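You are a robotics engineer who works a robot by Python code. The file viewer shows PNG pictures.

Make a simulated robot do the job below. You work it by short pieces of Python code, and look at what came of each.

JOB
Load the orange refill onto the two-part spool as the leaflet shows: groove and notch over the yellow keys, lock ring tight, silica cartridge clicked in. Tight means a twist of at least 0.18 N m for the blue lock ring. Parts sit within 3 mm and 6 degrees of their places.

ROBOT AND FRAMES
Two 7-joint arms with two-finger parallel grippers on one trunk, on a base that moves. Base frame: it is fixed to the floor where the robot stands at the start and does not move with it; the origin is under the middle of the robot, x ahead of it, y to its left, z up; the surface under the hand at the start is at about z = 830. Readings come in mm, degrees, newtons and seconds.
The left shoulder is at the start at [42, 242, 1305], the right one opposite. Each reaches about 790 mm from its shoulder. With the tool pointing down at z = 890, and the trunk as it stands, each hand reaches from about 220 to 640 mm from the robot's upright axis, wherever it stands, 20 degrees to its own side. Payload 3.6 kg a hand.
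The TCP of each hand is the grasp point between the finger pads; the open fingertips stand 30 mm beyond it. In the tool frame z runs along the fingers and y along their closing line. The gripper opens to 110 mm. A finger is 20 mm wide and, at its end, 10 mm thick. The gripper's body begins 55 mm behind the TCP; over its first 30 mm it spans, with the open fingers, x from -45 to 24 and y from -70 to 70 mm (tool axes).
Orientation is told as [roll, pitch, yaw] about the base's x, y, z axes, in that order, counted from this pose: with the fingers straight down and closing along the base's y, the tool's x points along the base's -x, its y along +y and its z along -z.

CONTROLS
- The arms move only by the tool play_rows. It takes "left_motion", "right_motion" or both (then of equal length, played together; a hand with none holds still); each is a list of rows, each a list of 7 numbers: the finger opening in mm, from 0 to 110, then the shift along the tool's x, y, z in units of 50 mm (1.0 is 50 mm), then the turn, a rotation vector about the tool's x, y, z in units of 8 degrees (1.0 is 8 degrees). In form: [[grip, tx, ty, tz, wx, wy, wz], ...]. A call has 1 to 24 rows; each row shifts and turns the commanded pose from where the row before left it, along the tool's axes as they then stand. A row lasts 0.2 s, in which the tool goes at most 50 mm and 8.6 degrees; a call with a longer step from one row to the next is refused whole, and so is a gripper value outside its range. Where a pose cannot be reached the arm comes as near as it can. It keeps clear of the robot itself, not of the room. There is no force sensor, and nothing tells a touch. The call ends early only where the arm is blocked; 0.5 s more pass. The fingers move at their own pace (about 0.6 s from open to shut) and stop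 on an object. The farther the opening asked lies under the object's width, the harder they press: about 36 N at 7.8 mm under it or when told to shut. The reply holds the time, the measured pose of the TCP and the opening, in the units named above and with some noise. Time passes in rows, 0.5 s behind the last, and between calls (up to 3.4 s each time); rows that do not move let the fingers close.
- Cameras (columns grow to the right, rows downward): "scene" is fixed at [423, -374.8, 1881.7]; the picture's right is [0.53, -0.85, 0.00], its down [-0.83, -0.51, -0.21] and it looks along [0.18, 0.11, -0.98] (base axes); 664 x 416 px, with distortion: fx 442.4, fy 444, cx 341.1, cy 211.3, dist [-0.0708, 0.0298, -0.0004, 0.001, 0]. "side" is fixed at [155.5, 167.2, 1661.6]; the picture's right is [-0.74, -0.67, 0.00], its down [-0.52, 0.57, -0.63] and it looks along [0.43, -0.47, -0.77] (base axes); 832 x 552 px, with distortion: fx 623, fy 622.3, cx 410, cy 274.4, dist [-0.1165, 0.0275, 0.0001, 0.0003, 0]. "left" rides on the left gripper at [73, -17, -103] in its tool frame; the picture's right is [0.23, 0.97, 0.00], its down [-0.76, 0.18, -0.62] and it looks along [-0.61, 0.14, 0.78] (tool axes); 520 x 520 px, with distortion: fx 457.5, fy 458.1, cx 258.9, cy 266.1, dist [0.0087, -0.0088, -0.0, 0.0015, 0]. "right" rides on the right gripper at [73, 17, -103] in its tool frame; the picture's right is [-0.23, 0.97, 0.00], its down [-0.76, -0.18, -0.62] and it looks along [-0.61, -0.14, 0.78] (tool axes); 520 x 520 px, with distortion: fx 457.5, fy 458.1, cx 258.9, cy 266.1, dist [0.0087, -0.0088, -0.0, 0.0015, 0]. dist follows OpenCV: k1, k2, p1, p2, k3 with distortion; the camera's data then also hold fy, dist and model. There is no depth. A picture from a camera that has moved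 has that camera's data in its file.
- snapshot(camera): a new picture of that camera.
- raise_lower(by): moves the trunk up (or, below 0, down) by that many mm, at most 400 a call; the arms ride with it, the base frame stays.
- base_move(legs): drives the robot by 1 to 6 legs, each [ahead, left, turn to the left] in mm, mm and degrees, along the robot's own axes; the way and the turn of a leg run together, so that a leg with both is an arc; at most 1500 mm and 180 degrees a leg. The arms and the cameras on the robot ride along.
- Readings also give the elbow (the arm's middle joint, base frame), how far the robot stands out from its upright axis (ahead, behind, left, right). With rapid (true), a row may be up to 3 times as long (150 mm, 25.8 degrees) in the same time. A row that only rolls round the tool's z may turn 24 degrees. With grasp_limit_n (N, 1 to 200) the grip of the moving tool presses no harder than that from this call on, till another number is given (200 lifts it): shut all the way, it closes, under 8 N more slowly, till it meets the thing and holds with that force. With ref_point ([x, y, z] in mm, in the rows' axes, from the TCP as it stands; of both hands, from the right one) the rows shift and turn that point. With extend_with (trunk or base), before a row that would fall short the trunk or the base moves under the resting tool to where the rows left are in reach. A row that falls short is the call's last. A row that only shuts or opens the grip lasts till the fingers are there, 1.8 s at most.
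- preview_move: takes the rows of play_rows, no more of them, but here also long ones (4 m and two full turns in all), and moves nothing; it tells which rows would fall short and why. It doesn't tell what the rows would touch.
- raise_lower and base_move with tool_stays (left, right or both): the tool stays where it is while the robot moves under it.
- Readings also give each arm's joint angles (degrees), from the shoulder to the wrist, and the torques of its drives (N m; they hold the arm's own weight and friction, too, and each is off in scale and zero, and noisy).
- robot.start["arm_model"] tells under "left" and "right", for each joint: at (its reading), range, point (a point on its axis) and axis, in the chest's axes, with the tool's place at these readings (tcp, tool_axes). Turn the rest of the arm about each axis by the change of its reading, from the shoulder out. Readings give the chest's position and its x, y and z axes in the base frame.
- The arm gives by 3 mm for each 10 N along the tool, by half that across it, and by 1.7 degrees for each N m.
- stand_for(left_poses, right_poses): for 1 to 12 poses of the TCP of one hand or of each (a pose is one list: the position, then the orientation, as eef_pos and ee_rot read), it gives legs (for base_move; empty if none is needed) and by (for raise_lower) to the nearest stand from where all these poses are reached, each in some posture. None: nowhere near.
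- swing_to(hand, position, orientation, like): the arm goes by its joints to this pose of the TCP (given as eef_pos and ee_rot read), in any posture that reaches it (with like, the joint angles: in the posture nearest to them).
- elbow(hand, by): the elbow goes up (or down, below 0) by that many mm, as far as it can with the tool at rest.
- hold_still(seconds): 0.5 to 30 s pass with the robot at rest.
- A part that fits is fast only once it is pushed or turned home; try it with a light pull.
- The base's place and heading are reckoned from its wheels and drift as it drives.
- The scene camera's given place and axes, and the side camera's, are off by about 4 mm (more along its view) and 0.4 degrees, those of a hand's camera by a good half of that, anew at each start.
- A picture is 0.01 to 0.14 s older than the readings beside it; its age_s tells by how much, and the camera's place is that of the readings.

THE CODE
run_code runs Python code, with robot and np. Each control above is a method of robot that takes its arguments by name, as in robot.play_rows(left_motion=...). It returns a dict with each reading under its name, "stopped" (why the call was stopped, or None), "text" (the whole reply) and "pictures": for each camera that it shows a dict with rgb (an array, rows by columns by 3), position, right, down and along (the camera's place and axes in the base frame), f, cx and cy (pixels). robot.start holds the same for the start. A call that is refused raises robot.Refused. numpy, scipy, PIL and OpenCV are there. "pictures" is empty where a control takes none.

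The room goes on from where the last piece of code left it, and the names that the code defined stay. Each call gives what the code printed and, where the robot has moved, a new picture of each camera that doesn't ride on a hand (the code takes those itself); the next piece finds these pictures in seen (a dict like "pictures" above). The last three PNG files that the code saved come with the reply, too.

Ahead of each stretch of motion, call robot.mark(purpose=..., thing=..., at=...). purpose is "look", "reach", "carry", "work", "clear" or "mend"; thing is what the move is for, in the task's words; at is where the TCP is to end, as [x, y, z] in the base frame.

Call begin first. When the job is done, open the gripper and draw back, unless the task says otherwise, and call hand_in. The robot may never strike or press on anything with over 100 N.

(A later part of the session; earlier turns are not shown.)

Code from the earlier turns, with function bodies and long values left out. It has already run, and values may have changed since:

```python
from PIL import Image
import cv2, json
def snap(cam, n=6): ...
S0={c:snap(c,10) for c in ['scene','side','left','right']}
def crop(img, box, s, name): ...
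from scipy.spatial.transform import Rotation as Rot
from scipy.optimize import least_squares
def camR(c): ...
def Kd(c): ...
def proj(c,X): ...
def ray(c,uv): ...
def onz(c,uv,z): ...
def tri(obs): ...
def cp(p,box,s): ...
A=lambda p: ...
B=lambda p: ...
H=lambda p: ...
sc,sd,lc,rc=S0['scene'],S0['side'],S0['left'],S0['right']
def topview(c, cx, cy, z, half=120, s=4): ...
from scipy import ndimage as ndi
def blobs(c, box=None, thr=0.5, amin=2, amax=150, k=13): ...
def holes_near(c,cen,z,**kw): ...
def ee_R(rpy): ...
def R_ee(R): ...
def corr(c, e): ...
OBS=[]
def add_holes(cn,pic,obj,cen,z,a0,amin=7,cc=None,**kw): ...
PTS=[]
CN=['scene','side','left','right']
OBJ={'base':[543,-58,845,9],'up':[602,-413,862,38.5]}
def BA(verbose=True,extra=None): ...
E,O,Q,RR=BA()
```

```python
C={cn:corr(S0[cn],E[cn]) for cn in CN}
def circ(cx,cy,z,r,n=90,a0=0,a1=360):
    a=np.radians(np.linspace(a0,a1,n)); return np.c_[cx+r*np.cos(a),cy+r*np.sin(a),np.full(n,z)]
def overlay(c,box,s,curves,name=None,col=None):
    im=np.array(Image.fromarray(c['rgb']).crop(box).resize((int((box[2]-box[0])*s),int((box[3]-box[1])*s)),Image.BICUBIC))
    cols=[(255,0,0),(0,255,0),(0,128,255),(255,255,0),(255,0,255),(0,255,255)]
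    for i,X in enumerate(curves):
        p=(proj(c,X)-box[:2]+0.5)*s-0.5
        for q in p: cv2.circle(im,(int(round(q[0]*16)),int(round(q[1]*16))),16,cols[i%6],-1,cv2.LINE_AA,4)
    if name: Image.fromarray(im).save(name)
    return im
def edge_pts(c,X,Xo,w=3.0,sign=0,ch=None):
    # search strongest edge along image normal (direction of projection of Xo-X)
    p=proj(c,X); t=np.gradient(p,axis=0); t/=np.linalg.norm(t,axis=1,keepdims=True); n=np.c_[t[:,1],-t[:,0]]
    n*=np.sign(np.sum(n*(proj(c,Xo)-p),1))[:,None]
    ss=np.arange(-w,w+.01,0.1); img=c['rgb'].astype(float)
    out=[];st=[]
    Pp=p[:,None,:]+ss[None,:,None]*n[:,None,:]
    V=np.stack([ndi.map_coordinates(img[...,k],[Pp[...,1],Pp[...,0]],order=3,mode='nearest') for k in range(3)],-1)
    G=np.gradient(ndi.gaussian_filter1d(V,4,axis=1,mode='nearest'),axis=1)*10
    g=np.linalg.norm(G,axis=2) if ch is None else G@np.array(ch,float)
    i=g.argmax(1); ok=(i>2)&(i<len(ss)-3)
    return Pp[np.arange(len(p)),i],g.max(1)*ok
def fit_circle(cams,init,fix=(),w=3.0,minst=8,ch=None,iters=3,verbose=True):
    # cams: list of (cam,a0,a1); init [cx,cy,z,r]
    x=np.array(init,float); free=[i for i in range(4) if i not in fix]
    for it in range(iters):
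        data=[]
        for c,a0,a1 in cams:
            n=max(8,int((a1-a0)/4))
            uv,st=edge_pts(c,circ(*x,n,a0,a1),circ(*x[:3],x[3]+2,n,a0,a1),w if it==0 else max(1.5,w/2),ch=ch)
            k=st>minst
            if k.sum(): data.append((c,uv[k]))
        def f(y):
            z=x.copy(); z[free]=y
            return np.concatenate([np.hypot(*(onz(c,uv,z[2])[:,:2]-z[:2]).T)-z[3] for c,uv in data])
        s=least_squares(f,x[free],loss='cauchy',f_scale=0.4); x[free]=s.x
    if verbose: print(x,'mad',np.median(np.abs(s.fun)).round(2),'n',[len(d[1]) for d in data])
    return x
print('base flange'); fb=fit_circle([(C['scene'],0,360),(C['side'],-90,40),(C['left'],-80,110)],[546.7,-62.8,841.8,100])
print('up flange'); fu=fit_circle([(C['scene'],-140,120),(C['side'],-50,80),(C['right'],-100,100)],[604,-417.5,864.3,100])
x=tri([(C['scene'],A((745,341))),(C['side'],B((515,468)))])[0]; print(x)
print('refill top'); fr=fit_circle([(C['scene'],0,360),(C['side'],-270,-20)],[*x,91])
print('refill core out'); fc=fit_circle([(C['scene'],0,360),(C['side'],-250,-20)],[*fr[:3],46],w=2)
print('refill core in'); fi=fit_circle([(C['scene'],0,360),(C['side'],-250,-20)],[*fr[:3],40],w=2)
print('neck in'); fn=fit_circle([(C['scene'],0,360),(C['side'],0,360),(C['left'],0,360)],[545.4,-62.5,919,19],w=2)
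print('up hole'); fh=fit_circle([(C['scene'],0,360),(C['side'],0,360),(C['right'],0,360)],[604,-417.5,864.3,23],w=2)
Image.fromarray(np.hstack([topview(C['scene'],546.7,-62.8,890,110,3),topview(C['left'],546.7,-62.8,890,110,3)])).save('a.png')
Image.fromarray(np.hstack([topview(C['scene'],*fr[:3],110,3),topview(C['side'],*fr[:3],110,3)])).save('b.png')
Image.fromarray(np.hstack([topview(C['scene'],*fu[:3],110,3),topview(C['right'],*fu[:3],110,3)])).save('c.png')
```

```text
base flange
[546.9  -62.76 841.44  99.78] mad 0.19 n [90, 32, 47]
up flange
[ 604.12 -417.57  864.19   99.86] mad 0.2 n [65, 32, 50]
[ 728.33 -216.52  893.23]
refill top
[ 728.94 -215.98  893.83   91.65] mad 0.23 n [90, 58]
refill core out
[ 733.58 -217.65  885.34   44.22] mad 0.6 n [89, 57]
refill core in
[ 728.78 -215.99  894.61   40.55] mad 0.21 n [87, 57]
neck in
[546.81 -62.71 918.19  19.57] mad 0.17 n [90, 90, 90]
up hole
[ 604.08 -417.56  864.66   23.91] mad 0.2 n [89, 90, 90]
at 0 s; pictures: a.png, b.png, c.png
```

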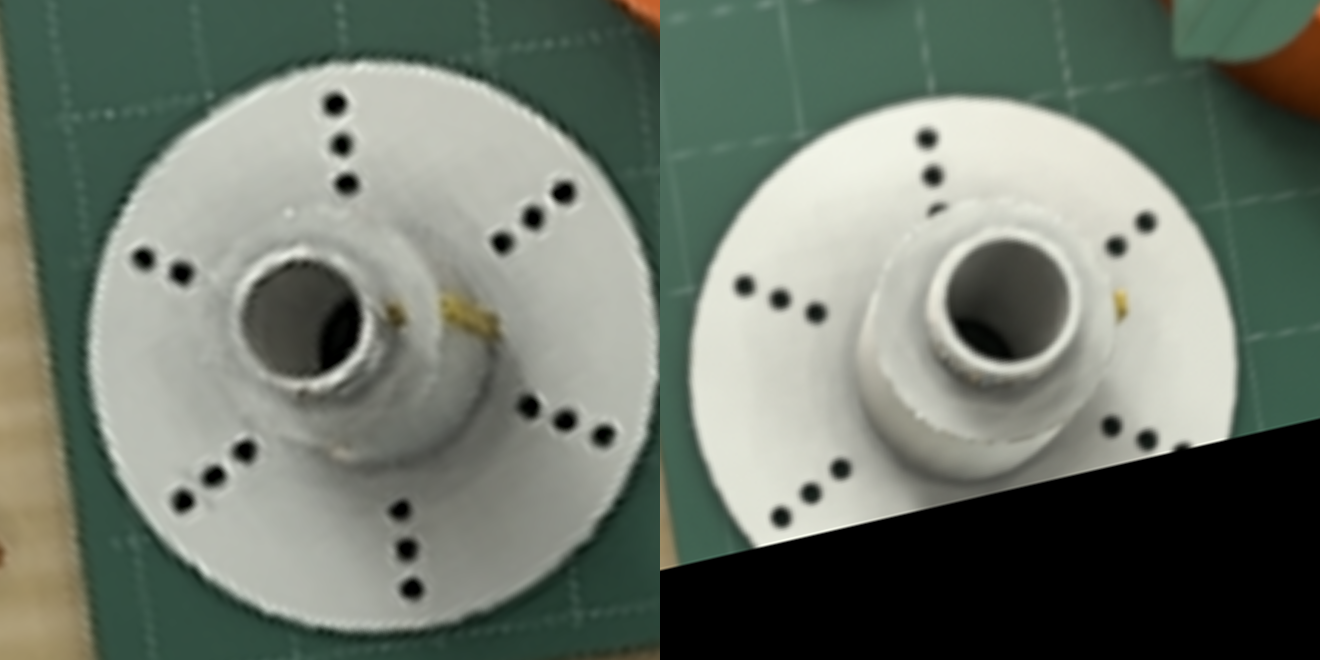

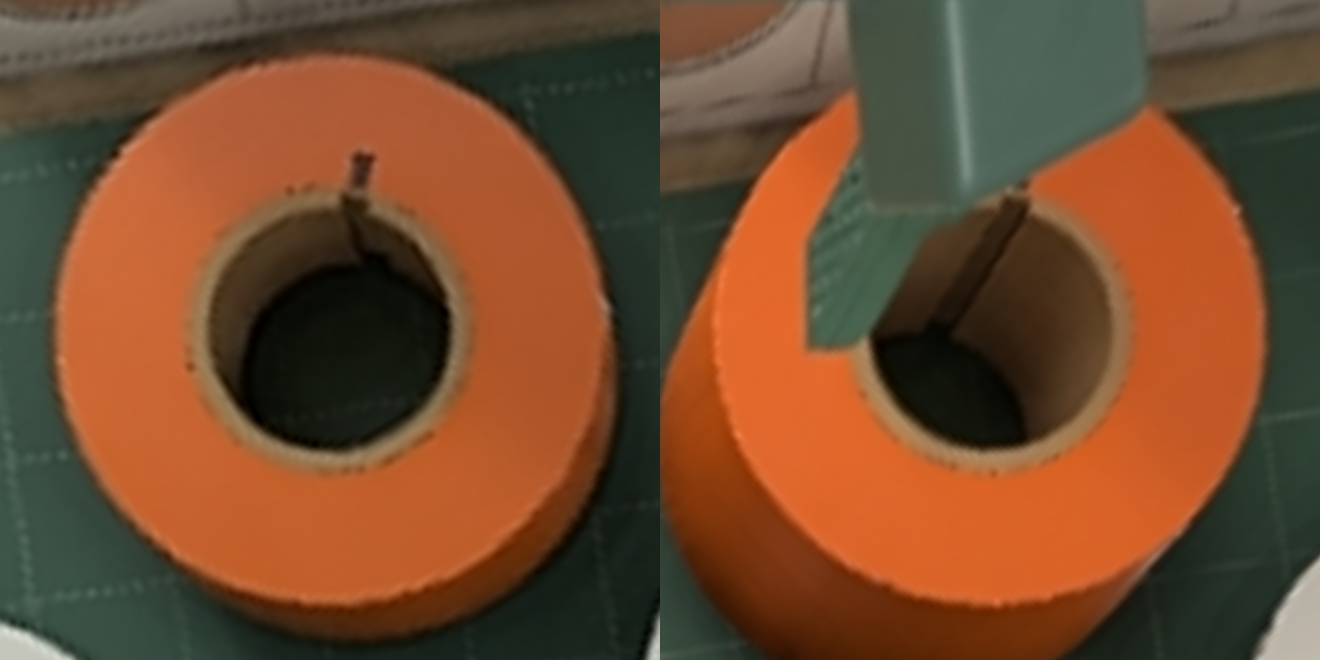

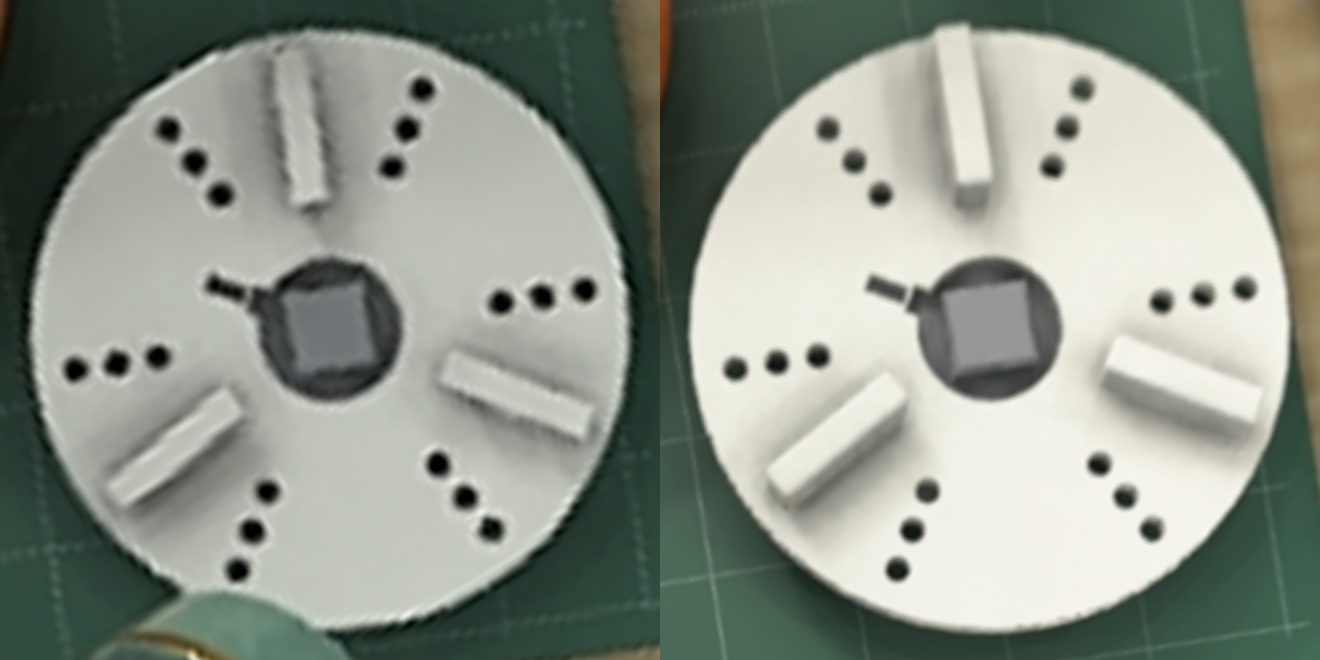

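```python
bx,by=546.85,-62.75
def vline(cx,cy,r,a,z0,z1,n=12):
    return np.c_[np.full(n,cx+r*np.cos(np.radians(a))),np.full(n,cy+r*np.sin(np.radians(a))),np.linspace(z0,z1,n)]
crop(C['scene']['rgb'],(228,165,288,225),18,'a.png')
crop(C['side']['rgb'],(275,348,355,433),13,'b.png')
crop(C['left']['rgb'],(75,0,185,110),10,'c.png')
```

```text
at 0 s; pictures: a.png, b.png, c.png
```

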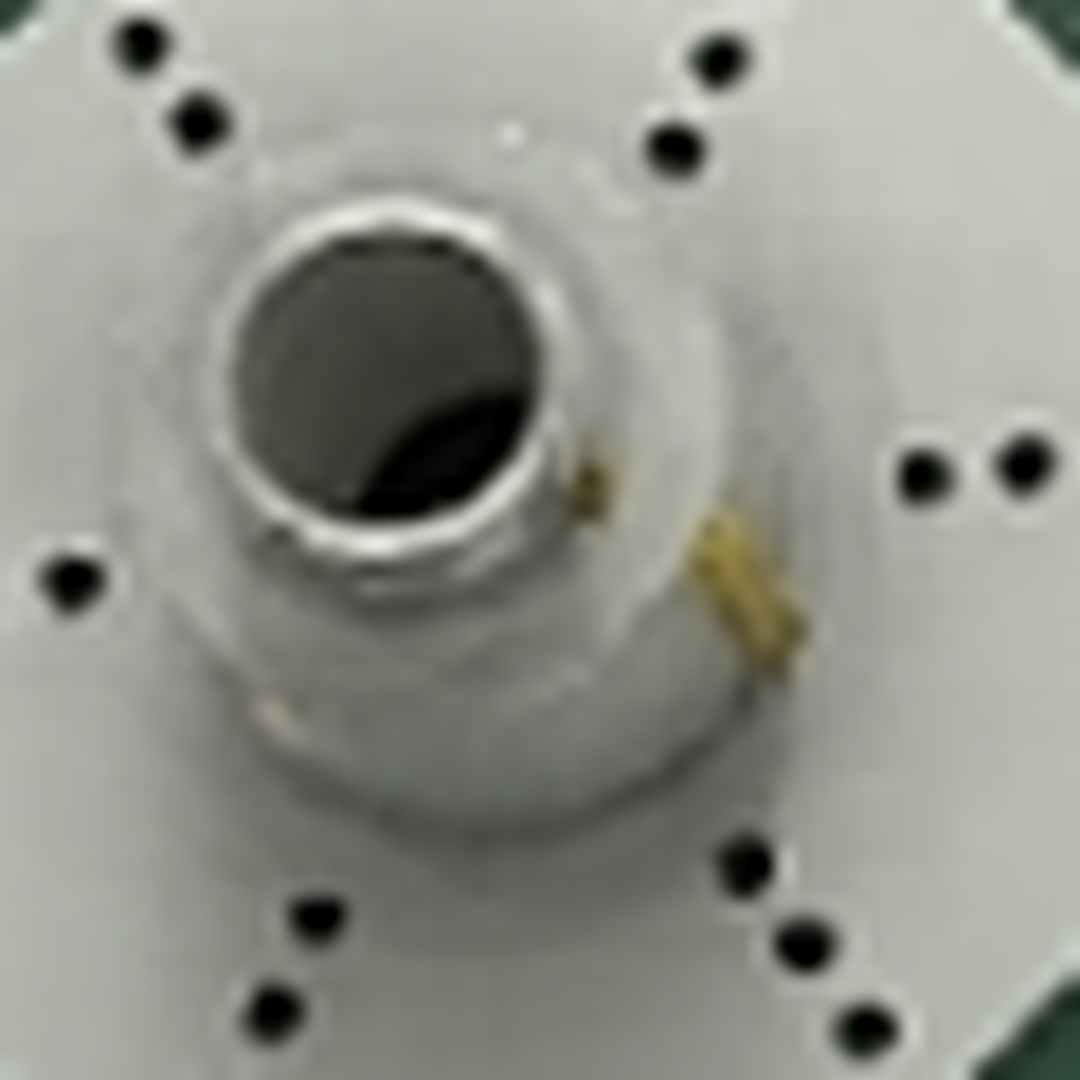

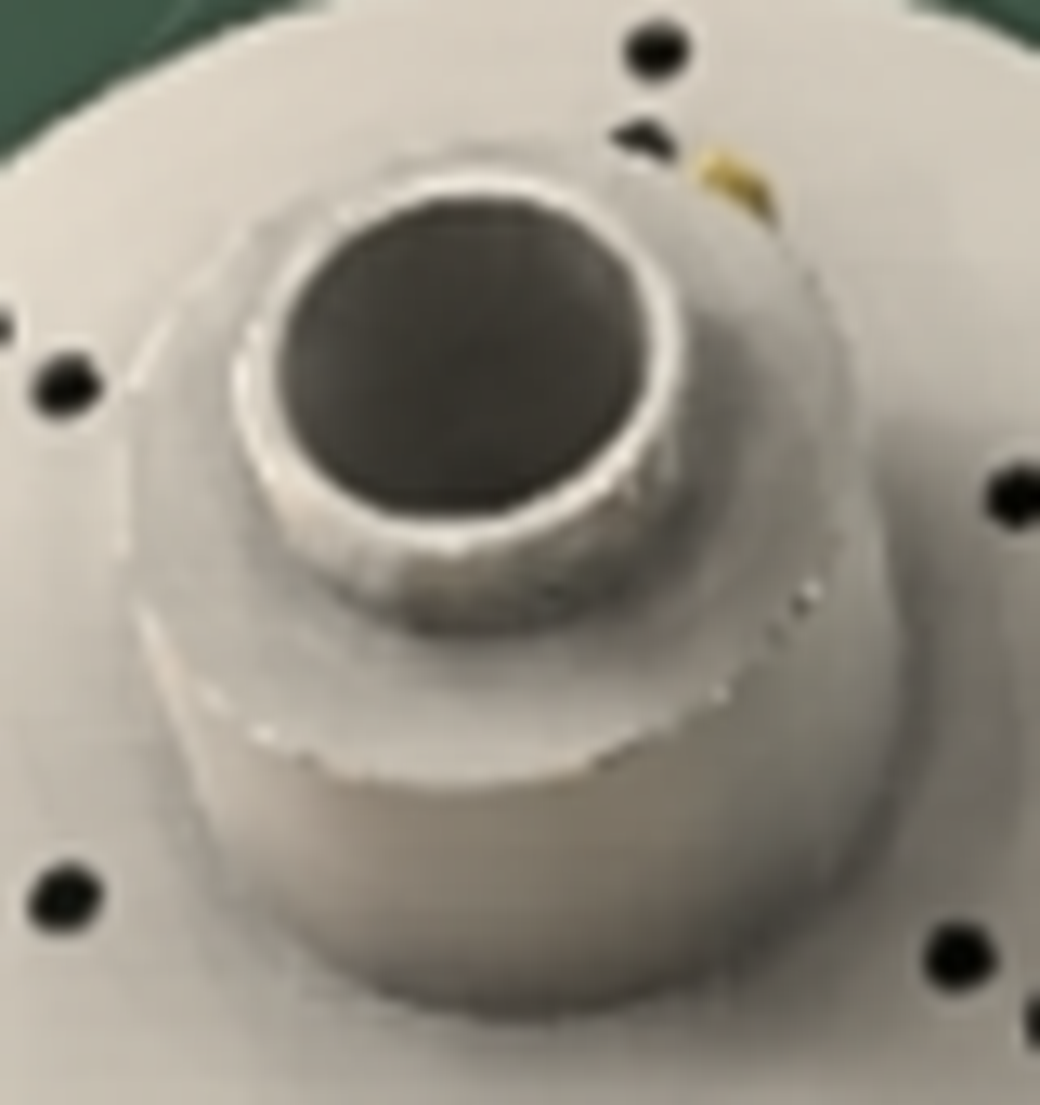

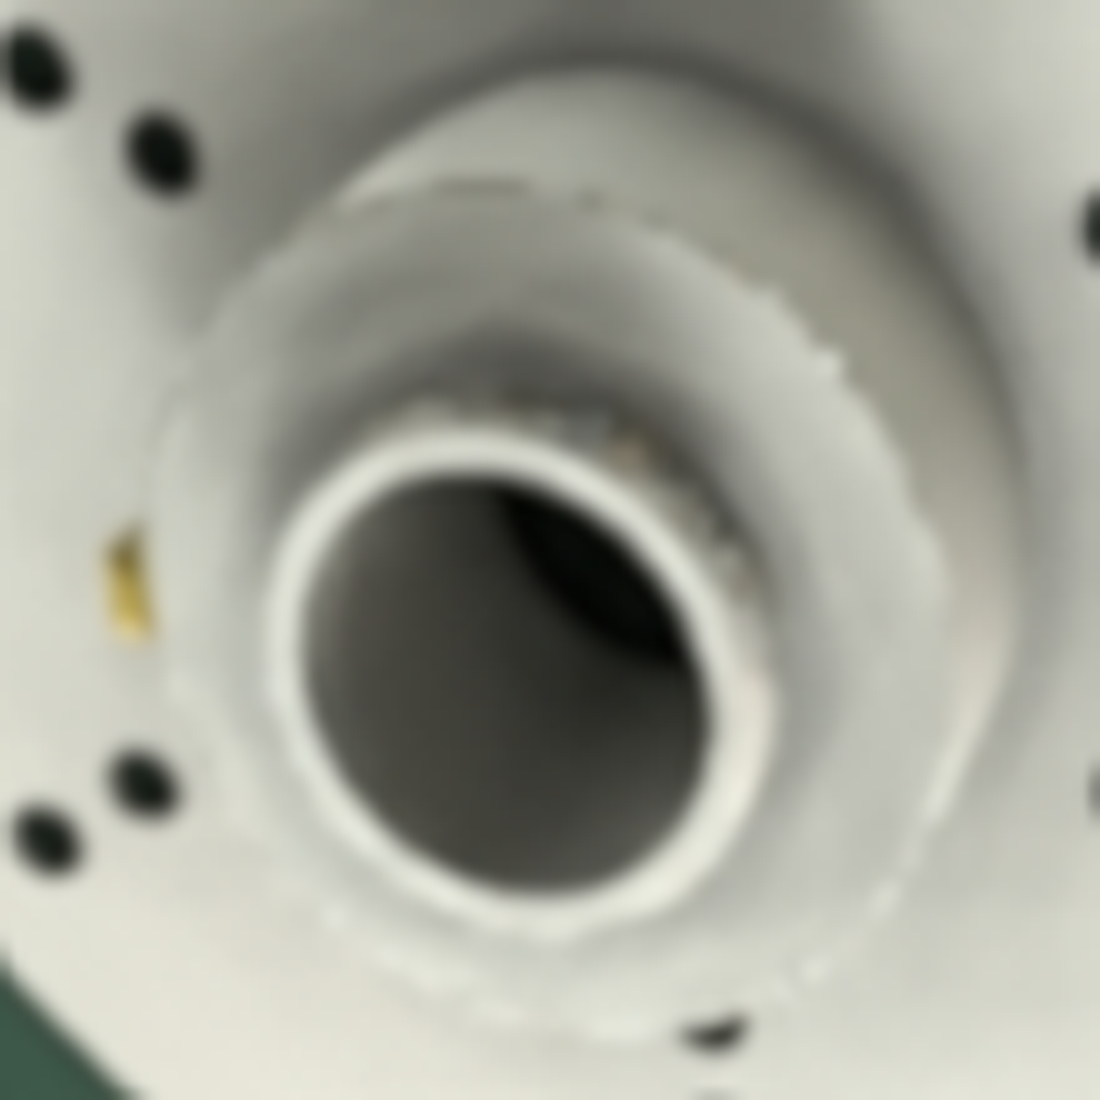

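```python
def fit_pts(data,init,fix=()):
    x=np.array(init,float); free=[i for i in range(4) if i not in fix]
    def f(y):
        z=x.copy(); z[free]=y
        return np.concatenate([np.hypot(*(onz(c,uv,z[2])[:,:2]-z[:2]).T)-z[3] for c,uv in data])
    s=least_squares(f,x[free]); x[free]=s.x; print(x,s.fun); return x
b_=lambda p:cp(p,(275,348),13); c_=lambda p:cp(p,(75,0),10); a_=lambda p:cp(p,(228,165),18)
print('shoulder')
fs=fit_pts([(C['side'],b_([(130,390),(210,695),(262,738),(450,790),(610,758),(722,692),(812,595),(850,370),(815,275),(645,165)])),(C['left'],c_([(480,185),(665,240),(825,360),(885,900),(810,970),(712,1022),(335,912),(175,400)]))],[bx,by,900,39],fix=(0,1))
print('hub foot')
fit_pts([(C['side'],b_([(520,1015),(380,990),(700,975),(850,840),(900,680)])),(C['left'],c_([(600,68),(800,130),(950,280),(440,115)]))],[bx,by,841.5,39],fix=(0,1))
print('neck out')
fit_pts([(C['side'],b_([(232,380),(450,552),(685,340),(480,170)])),(C['left'],c_([(270,620),(470,428),(545,935)]))],[bx,by,918,22],fix=(0,1))
print('key top',tri([(C['scene'],a_((718,548))),(C['side'],b_((735,180))),(C['left'],c_((128,595)))]))
print('key foot', onz(C['scene'],a_((785,650)),841.5))
for z in (900,903,906): print('small key',onz(C['scene'],a_((597,490)),z)[0]-[bx,by,0])
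# ring
print('ring in'); fri=fit_circle([(C['scene'],0,360),(C['side'],0,360),(C['left'],0,360)],[732,-13.4,852,22.5],w=2)
crop(C['left']['rgb'],(135,170,205,240),14,'a.png')
crop(C['side']['rgb'],(338,158,388,215),18,'b.png')
crop(C['side']['rgb'],(185,320,245,378),16,'c.png')
R_=lambda p:H(p)
print('rib end',tri([(C['scene'],A((783,821))),(C['side'],B((1057,545))),(C['right'],H((634,348)))]))
print('rib in',tri([(C['scene'],A((889,806))),(C['side'],B((1058,452))),(C['right'],H((564,423)))]))
```

```text
shoulder
[546.85 -62.75 897.23  39.67] [ 0.49 -0.1   0.31  0.53  0.2   0.01  0.37  0.18  0.84 -0.87 -0.37 -1.29 -0.79  0.25  0.12  0.8  -0.28 -0.39]
hub foot
[546.85 -62.75 843.6   40.26] [-0.08 -0.02  0.3  -0.06 -0.29  0.47 -0.01 -0.49  0.19]
neck out
[546.85 -62.75 917.7   23.28] [ 1.01  0.03  0.21 -0.36 -0.78 -0.63  0.52]
key top (array([ 553.26, -104.71,  896.12]), [array([ 0.07, -0.04]), array([-0.26, -0.19]), array([ 0.03, -0.65])])
key foot [[ 553.34 -105.06  841.5 ]]
small key [  3.91 -25.54 900.  ]
small key [  3.52 -26.43 903.  ]
small key [  3.12 -27.31 906.  ]
ring in
[732.16 -13.54 853.88  23.9 ] mad 0.18 n [90, 90, 90]
rib end (array([ 547.85, -347.97,  874.22]), [array([0.02, 0.  ]), array([-0.12, -0.16]), array([ 0. , -0.4])])
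rib in (array([ 578.84, -385.35,  875.15]), [array([-0.17,  0.01]), array([0.08, 0.37]), array([-0.45,  0.97])])
at 0 s; pictures: a.png, b.png, c.png
```

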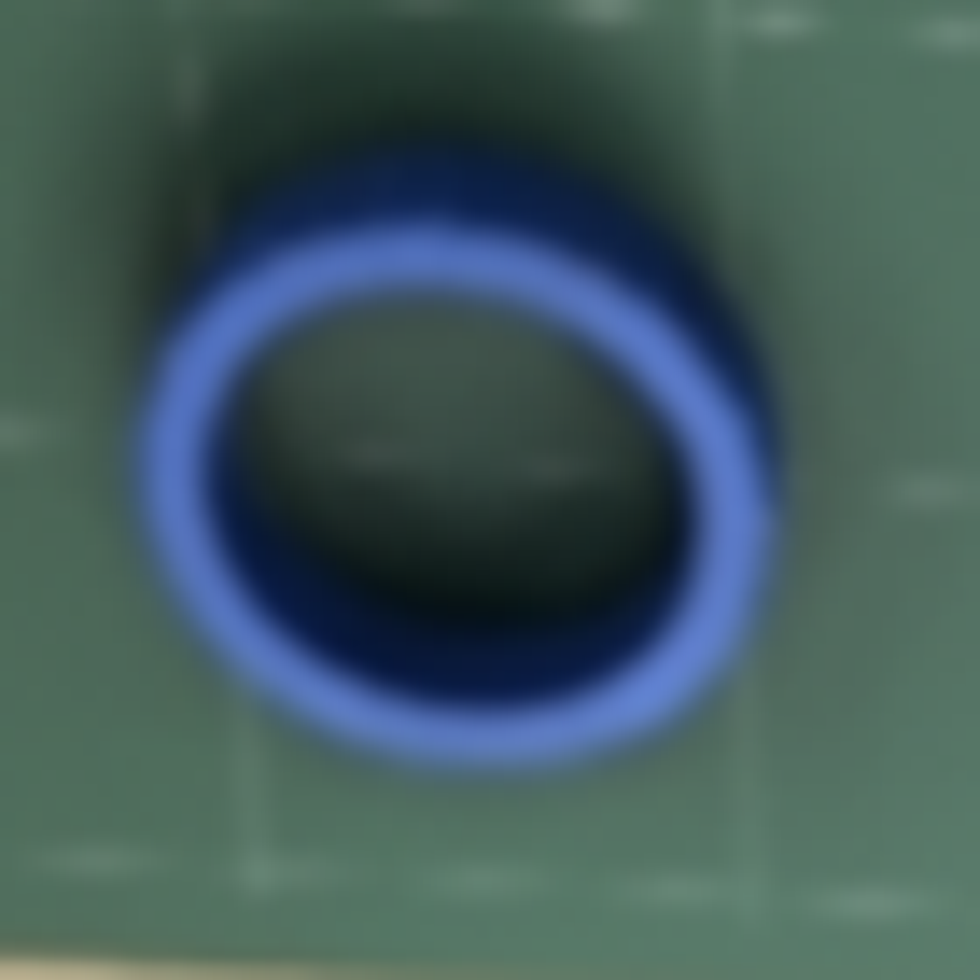

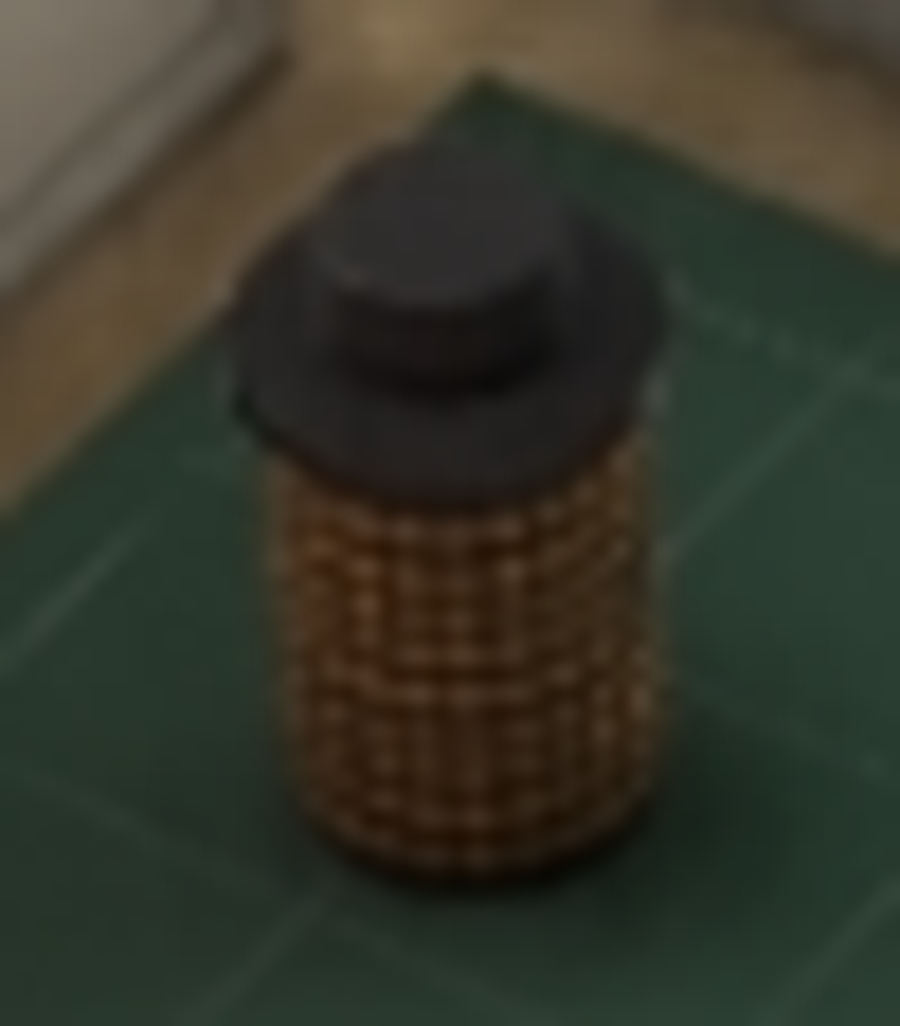

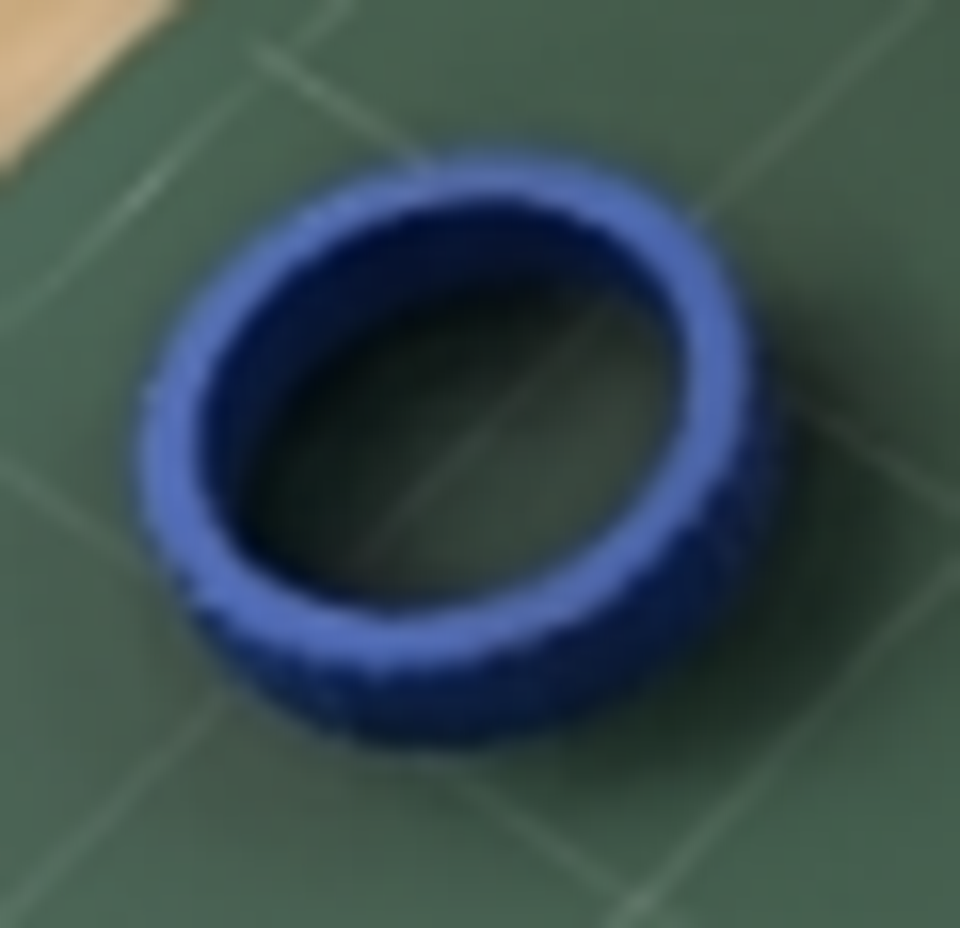

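```python
d_=lambda p:cp(p,(135,170),14); e_=lambda p:cp(p,(338,158),18); g_=lambda p:cp(p,(185,320),16)
print('ring out'); fro=fit_circle([(C['scene'],0,360),(C['side'],0,360),(C['left'],0,360)],[*fri[:3],30],w=1.5,ch=(-.5,-.3,-.8))
print('ring foot'); fit_pts([(C['side'],g_([(420,752),(600,705),(720,600)])),(C['left'],d_([(430,140),(650,220)]))],[*fro[:2],835,fro[3]],fix=(0,1,3))
print('knob',tri([(C['scene'],A((1181,412))),(C['side'],e_((438,222)))]))
cx_,cy_=796.6,-408.2
print('knob r'); fit_pts([(C['side'],e_([(310,235),(435,305),(568,215),(440,138)]))],[cx_,cy_,915,12],fix=(0,1))
print('cap'); fit_pts([(C['side'],e_([(228,345),(300,450),(450,495),(600,440),(672,310),(620,225),(270,245)]))],[cx_,cy_,903,22],fix=(0,1))
print('foot'); fit_pts([(C['side'],e_([(300,780),(370,860),(480,885),(600,845),(665,750)]))],[cx_,cy_,835,19],fix=(0,1))
print('refill foot'); fit_pts([(C['side'],B([(350,665),(430,715),(510,727),(620,702),(710,630)])),(C['scene'],A([(750,562),(650,535),(860,520)]))],[fr[0],fr[1],835,fr[3]],fix=(0,1,3))
print('mat', onz(C['scene'],[(195,220),(260,89.3),(474,172),(420,316)],834))
print('table', onz(C['scene'],[(50,165),(561,383),(200,232)],831))
print('leaflet tr',tri([(C['scene'],cp((1134,289),(310,0),5)),(C['side'],cp((537,12),(190,20),6))]))
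print('leaflet br',tri([(C['scene'],cp((825,820),(310,0),5)),(C['side'],cp((985,845),(190,20),6))]))
print('leaflet bl',tri([(C['scene'],cp((62,530),(310,0),5)),(C['side'],B((108,622)))]))
for z in [893.8]:
    q=onz(C['scene'],A((823,262)),z)[0]-fr[:3]; print('mark',q,np.degrees(np.arctan2(q[1],q[0])))
    q=onz(C['side'],B((461,400)),z)[0]-fr[:3]; print('groove',q,np.degrees(np.arctan2(q[1],q[0])))
# leaflet rectified
src=np.float32([(345.5,4),(526,67.5),(474.5,161),(324.5,104)]); dst=np.float32([(20,20),(1420,20),(1420,860),(20,860)])
Hm=cv2.getPerspectiveTransform(src,dst)
Image.fromarray(cv2.warpPerspective(C['scene']['rgb'],Hm,(1440,880),flags=cv2.INTER_LANCZOS4)).save('a.png')
Image.fromarray(np.hstack([topview(C['scene'],fr[0]+40,fr[1]-7,fr[2],25,12),topview(C['side'],fr[0]+40,fr[1]-7,fr[2],25,12)])).save('b.png')
```

```text
ring out
[732.36 -13.44 853.15  29.36] mad 0.25 n [90, 90, 90]
ring foot
[732.36 -13.44 837.84  29.36] [ 0.08 -0.38 -0.74  1.34 -0.1 ]
knob (array([ 796.74, -407.9 ,  916.36]), [array([-0.  ,  0.63]), array([-0.75, -0.26])])
knob r
[ 796.6  -408.2   915.76   12.81] [-0.93 -0.13  1.21 -0.15]
cap
[ 796.6  -408.2   900.69   22.98] [-1.9  -1.46  1.15  0.46  0.98  1.42 -0.64]
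foot
[ 796.6  -408.2   841.91   19.28] [-1.37 -0.85  0.36  0.51  1.35]
refill foot
[ 728.94 -215.98  839.49   91.65] [-0.62 -0.15  0.15 -0.26 -0.96  2.19  0.54  0.81]
mat [[ 416.36   28.21  834.  ]
 [ 785.59   86.82  834.  ]
 [ 880.89 -491.14  834.  ]
 [ 507.07 -547.88  834.  ]]
table [[ 333.36  432.79  831.  ]
 [ 545.44 -902.38  831.  ]
 [ 398.79    1.71  831.  ]]
leaflet tr (array([1049.22, -459.23, 1094.16]), [array([ 0.  , -0.01]), array([0.01, 0.01])])
leaflet br (array([ 901.89, -482.74,  831.22]), [array([-0.  ,  0.22]), array([-0.25, -0.09])])
leaflet bl (array([834.11, -72.83, 832.3 ]), [array([-0.09, -0.98]), array([1.4 , 0.49])])
mark [ 52.75 -11.21  -0.03] -12.000264229517816
groove [ 43.64 -10.25  -0.03] -13.221166871737761
at 0 s; pictures: a.png, b.png
```

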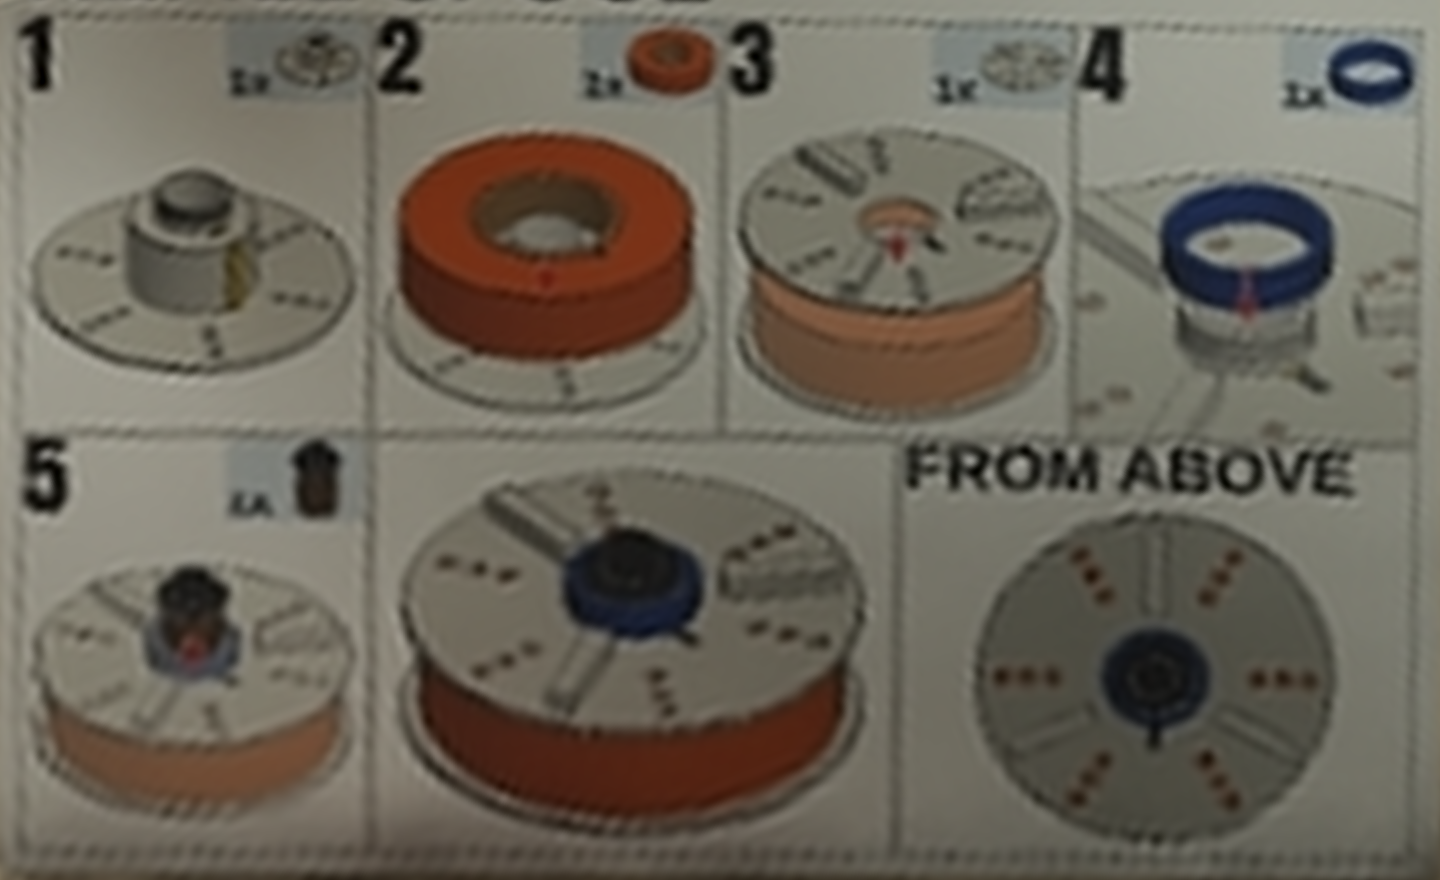

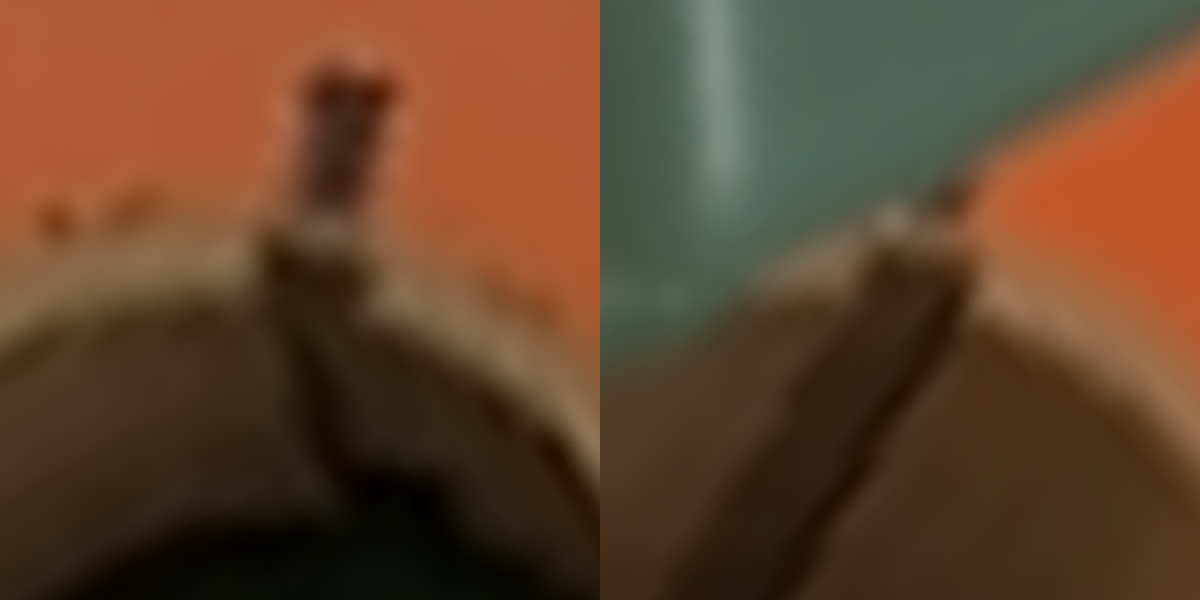

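```python
def pol(c,r,a): return [c[0]+r*np.cos(np.radians(a)),c[1]+r*np.sin(np.radians(a))]
hub=np.array([bx,by])
def show(r):
    print({k:v for k,v in r.items() if k not in('pictures',)})
Rp=[[*pol(fr,65,-55),909,0,0,35],[*pol(fr,65,-55),1010,0,0,35],[*pol(hub,65,-124),1010,0,0,-34],[*pol(hub,65,-124),929,0,0,-34],
    [*pol(fu,52,128.9),895,0,0,128.9],[*pol(hub,52,-21),932,0,0,-21],[796.6,-408,933,0,0,0],[*hub,1030,0,0,0]]
Lp=[[732.3,-13.5,871,0,0,0],[*hub,935,0,0,0],[*hub,935,0,0,-120]]
show(robot.stand_for(left_poses=Lp,right_poses=Rp))
show(robot.stand_for(right_poses=Rp))
show(robot.stand_for(left_poses=Lp))
show(robot.stand_for(right_poses=Rp[:6]))
Image.fromarray(S0['scene']['rgb']).crop((0,200,400,416)).resize((1400,756),Image.BICUBIC).save('a.png')
```

```text
{'stopped': None, 'text': 'legs: [[150.0, -75.0, 0.0]]\nby: -300.0', 'legs': [[150.0, -75.0, 0.0]], 'by': -300.0}
{'stopped': None, 'text': 'legs: [[150.0, -75.0, 0.0], [0.0, 0.0, 15.0]]\nby: -300.0', 'legs': [[150.0, -75.0, 0.0], [0.0, 0.0, 15.0]], 'by': -300.0}
{'stopped': None, 'text': 'legs: [[150.0, -75.0, 0.0]]\nby: -300.0', 'legs': [[150.0, -75.0, 0.0]], 'by': -300.0}
{'stopped': None, 'text': 'legs: [[150.0, -75.0, 0.0], [0.0, 0.0, 15.0]]\nby: -200.0', 'legs': [[150.0, -75.0, 0.0], [0.0, 0.0, 15.0]], 'by': -200.0}
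at 0 s; pictures: scene, side, a.png
```

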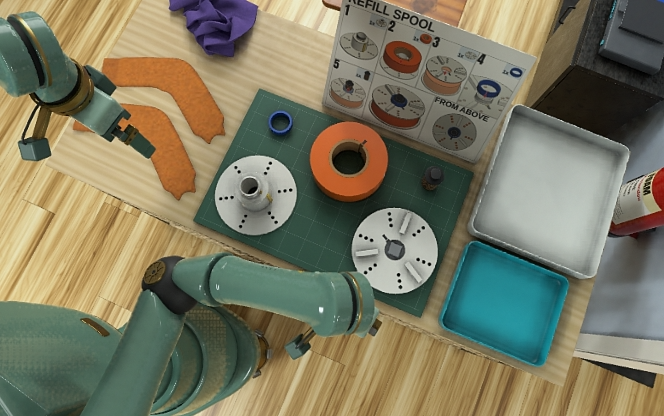

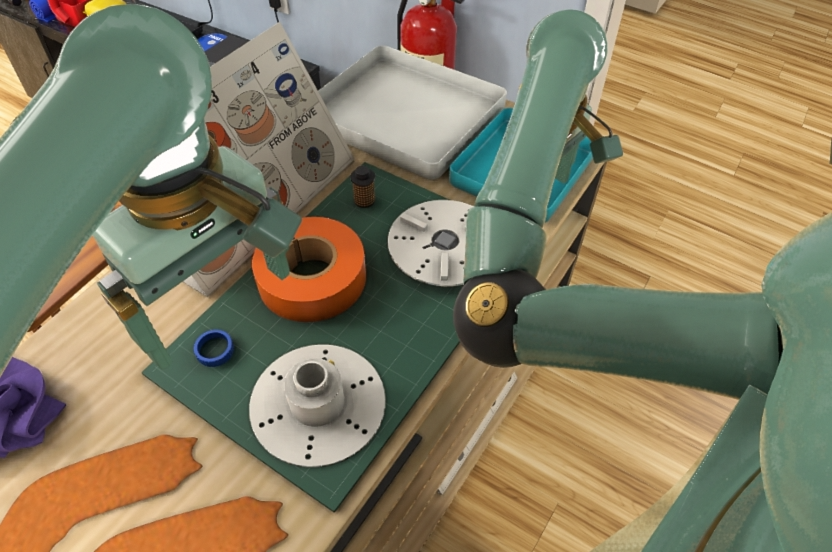

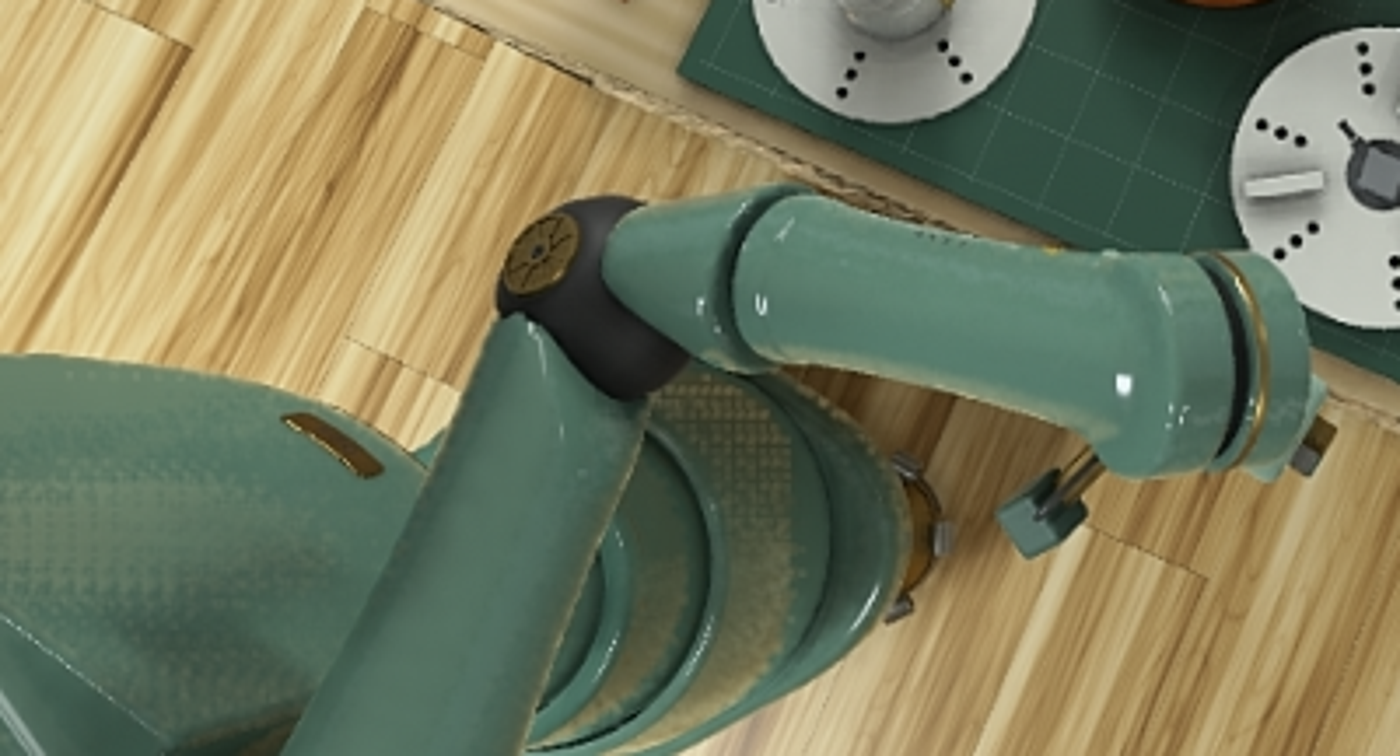

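```python
k_=lambda p:cp(p,(0,200),3.5)
for z in (60,150,250): print(z, onz(C['scene'],k_([(945,535),(900,520),(850,420),(770,372),(830,540),(720,510)]),z)[:,:2].round(0).tolist())
AM=robot.start['arm_model']
def fk(hand,q,chest_p,chest_R):
    m=AM[hand]; R=np.eye(3); t=np.zeros(3); pts=[]
    for i in range(7):
        a=np.array(m['axis'][i]); a/=np.linalg.norm(a); p=np.array(m['point'][i])
        pts.append(R@p+t)
        Ri=Rot.from_rotvec(a*np.radians(q[i]-m['at'][i])).as_matrix()
        t=R@(p-Ri@p)+t; R=R@Ri
    T=R@np.array(m['tcp'])+t; Rt=R@np.array(m['tool_axes']).T
    return chest_p+chest_R@T, chest_R@Rt, chest_p+np.array(pts)@chest_R.T
st=robot.start
def chest(st): return np.array(st['chest position']), np.array(st['chest axes']).T
for h in ('left','right'):
    p,R,pts=fk(h,st[h+'_joint angles'],*chest(st)); print(h,p,R_ee(R)); print(pts)
    print(np.linalg.norm(pts[3]-pts[1]),np.linalg.norm(pts[5]-pts[3]))
def ik(hand,pos,rpy,cp_,cR,q0,w=0.01):
    Rt=ee_R(rpy); rg=np.array(AM[hand]['range'])
    def f(q):
        p,R,_=fk(hand,q,cp_,cR)
        return np.r_[p-pos,np.degrees(Rot.from_matrix(R@Rt.T).as_rotvec())*3,w*(q-q0)]
    s=least_squares(f,np.clip(q0,rg[:,0]+2.1,rg[:,1]-2.1),bounds=(rg[:,0]+2,rg[:,1]-2))
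    return s.x,np.linalg.norm(s.fun[:6])
for x in (600,640,680,720,760,800,840,880):
    r=robot.stand_for(right_poses=[[x,-242,909,0,0,0]]); print(x,r['text'].replace('\n',' '))
```

```text
60 [[132.0, -236.0], [119.0, -184.0], [181.0, -73.0], [176.0, 36.0], [58.0, -128.0], [18.0, -3.0]]
150 [[147.0, -243.0], [134.0, -193.0], [193.0, -88.0], [188.0, 16.0], [76.0, -140.0], [38.0, -21.0]]
250 [[163.0, -251.0], [151.0, -204.0], [206.0, -105.0], [202.0, -7.0], [96.0, -154.0], [60.0, -42.0]]
left [ 467.56   50.68 1280.8 ] [-0.   -0.01  0.  ]
[[  41.47  173.7  1304.6 ]
 [  41.47  241.8  1304.6 ]
 [ 123.45  267.13 1342.06]
 [ 322.82  298.21 1430.41]
 [ 385.31  227.4  1451.06]
 [ 467.47   50.68 1470.87]
 [ 467.45   50.68 1415.86]]
313.31547641943047 289.5339578964645
right [ 429.1  -373.41 1130.21] [ 0.08 -0.04  0.01]
[[  41.47 -173.6  1304.6 ]
 [  41.47 -241.7  1304.6 ]
 [ 119.12 -204.37 1268.06]
 [ 316.   -139.21 1193.55]
 [ 370.85 -210.62 1228.6 ]
 [ 428.92 -373.67 1320.28]
 [ 429.   -373.59 1265.27]]
313.3667988491141 289.45468116689835
600 legs: [[75.0, 0.0, 0.0]] by: -100.0
640 legs: [[75.0, 0.0, 0.0]] by: -200.0
680 legs: [[150.0, 0.0, 0.0]] by: -100.0
720 legs: [[150.0, 0.0, 0.0]] by: -200.0
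760 legs: [[150.0, -75.0, 0.0]] by: -300.0
800 legs: [[150.0, -75.0, 0.0], [0.0, 0.0, 15.0]] by: -300.0
840 legs: [[150.0, -75.0, 0.0], [0.0, 0.0, 30.0]] by: -200.0
880 legs: [[150.0, -75.0, 0.0], [0.0, 0.0, 30.0]] by: -300.0
at 0 s; pictures: scene, side
```

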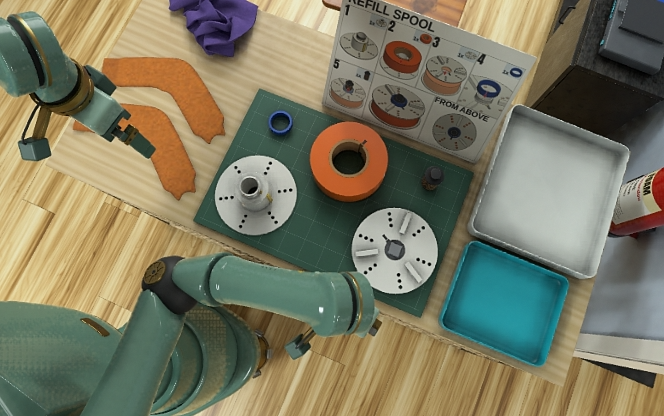

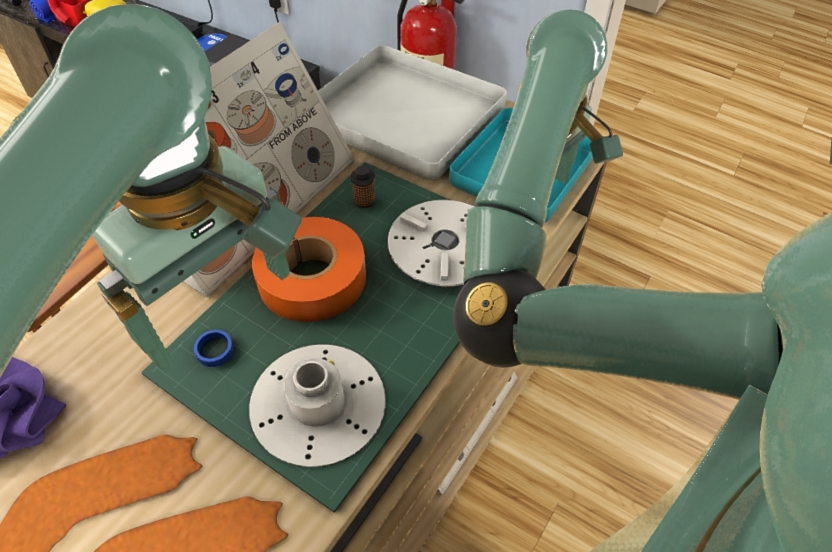

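```python
def stand(x,y,th,dz):
    Rz=Rot.from_euler('z',th,degrees=True).as_matrix(); p,R=chest(robot.start)
    return Rz@(p-[-1.5,-.7,0])+[x,y,dz],Rz@R
cP,cR=stand(166,-100,4,-170)
def test(hand,poses,q):
    q=np.array(q,float)
    for P_ in poses:
        q,e=ik(hand,np.array(P_[:3]),P_[3:],cP,cR,q); print(np.round(P_),q.round(0),round(e,1),'elbow',fk(hand,q,cP,cR)[2][3].round(0))
Rp=[[*pol(fr,65,-47),909,0,0,43],[*pol(fr,65,-47),1000,0,0,43],[*pol(hub,65,-116),1000,0,0,-26],[*pol(hub,65,-116),929,0,0,-26],
    [*pol(fu,52,128.9),960,0,0,50],[*pol(fu,52,128.9),895,0,0,128.9],[*pol(fu,52,128.9),960,0,0,50],[*pol(hub,52,-21),932,0,0,-21],[796.6,-408,933,0,0,0],[*hub,1030,0,0,0]]
test('right',Rp,st['right_joint angles'])
test('left',[[600,230,1080,0,0,0],[732.3,-13.5,871,0,0,0],[*hub,935,0,0,0],[*hub,935,0,0,-120],[*hub,935,0,0,-240]],st['left_joint angles'])
```

```text
[ 773. -264.  909.    0.    0.   43.] [ 68. -21.  36.  58.  83. 140.  71.] 0.0 elbow [ 496. -222. 1026.]
[ 773. -264. 1000.    0.    0.   43.] [ 78. -21.  36.  57.  61. 161.  52.] 0.0 elbow [ 511. -222. 1075.]
[ 518. -121. 1000.    0.    0.  -26.] [ 93. -21. -42.   4. 162. 162. 165.] 185.9 elbow [ 500. -188. 1153.]
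[ 518. -121.  929.    0.    0.  -26.] [ 79. -21. -54.  20. 162. 162. 170.] 171.7 elbow [ 493. -184. 1078.]
[ 571. -377.  960.    0.    0.   50.] [ 88.  12. -53.   4. 162. 162.  53.] 183.4 elbow [ 538. -358. 1123.]
[ 571. -377.  895.    0.    0.  129.] [ 81.  12. -51.   4. 162. 162. -26.] 171.5 elbow [ 534. -358. 1083.]
[ 571. -377.  960.    0.    0.   50.] [ 88.  12. -53.   4. 162. 162.  53.] 183.4 elbow [ 538. -358. 1123.]
[595. -81. 932.   0.   0. -21.] [ 42.  -5. -33. 100. 130. 162. 170.] 67.3 elbow [ 432. -279.  906.]
[ 797. -408.  933.    0.    0.    0.] [ 71.  19. -18.  46. 149. 143. 126.] 0.0 elbow [ 518. -410. 1046.]
[ 547.  -63. 1030.    0.    0.    0.] [ 63.   3. -46. 105. 162. 162. 170.] 86.2 elbow [ 504. -312.  992.]
[ 600  230 1080    0    0    0] [ 114.   54.  -94.   98.  149. -127.   86.] 0.0 elbow [ 369.  393. 1206.]
[732. -14. 871.   0.   0.   0.] [ 89.   4. -98.  50. 121. -97.  72.] 0.0 elbow [ 504.  158. 1106.]
[547. -63. 935.   0.   0.   0.] [ 105.   14. -104.  105.  125.  -91.  112.] 0.0 elbow [ 493.  214. 1189.]
[ 547.  -63.  935.    0.    0. -120.] [  86.   15.  -84.  105.  124. -118.    5.] 0.0 elbow [ 494.  221. 1099.]
[ 547.  -63.  935.    0.    0. -240.] [  66.    9.  -62.  105.  139. -162.  -88.] 0.0 elbow [ 472.  188. 1002.]
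at 0 s; pictures: none, as the robot has not moved
```

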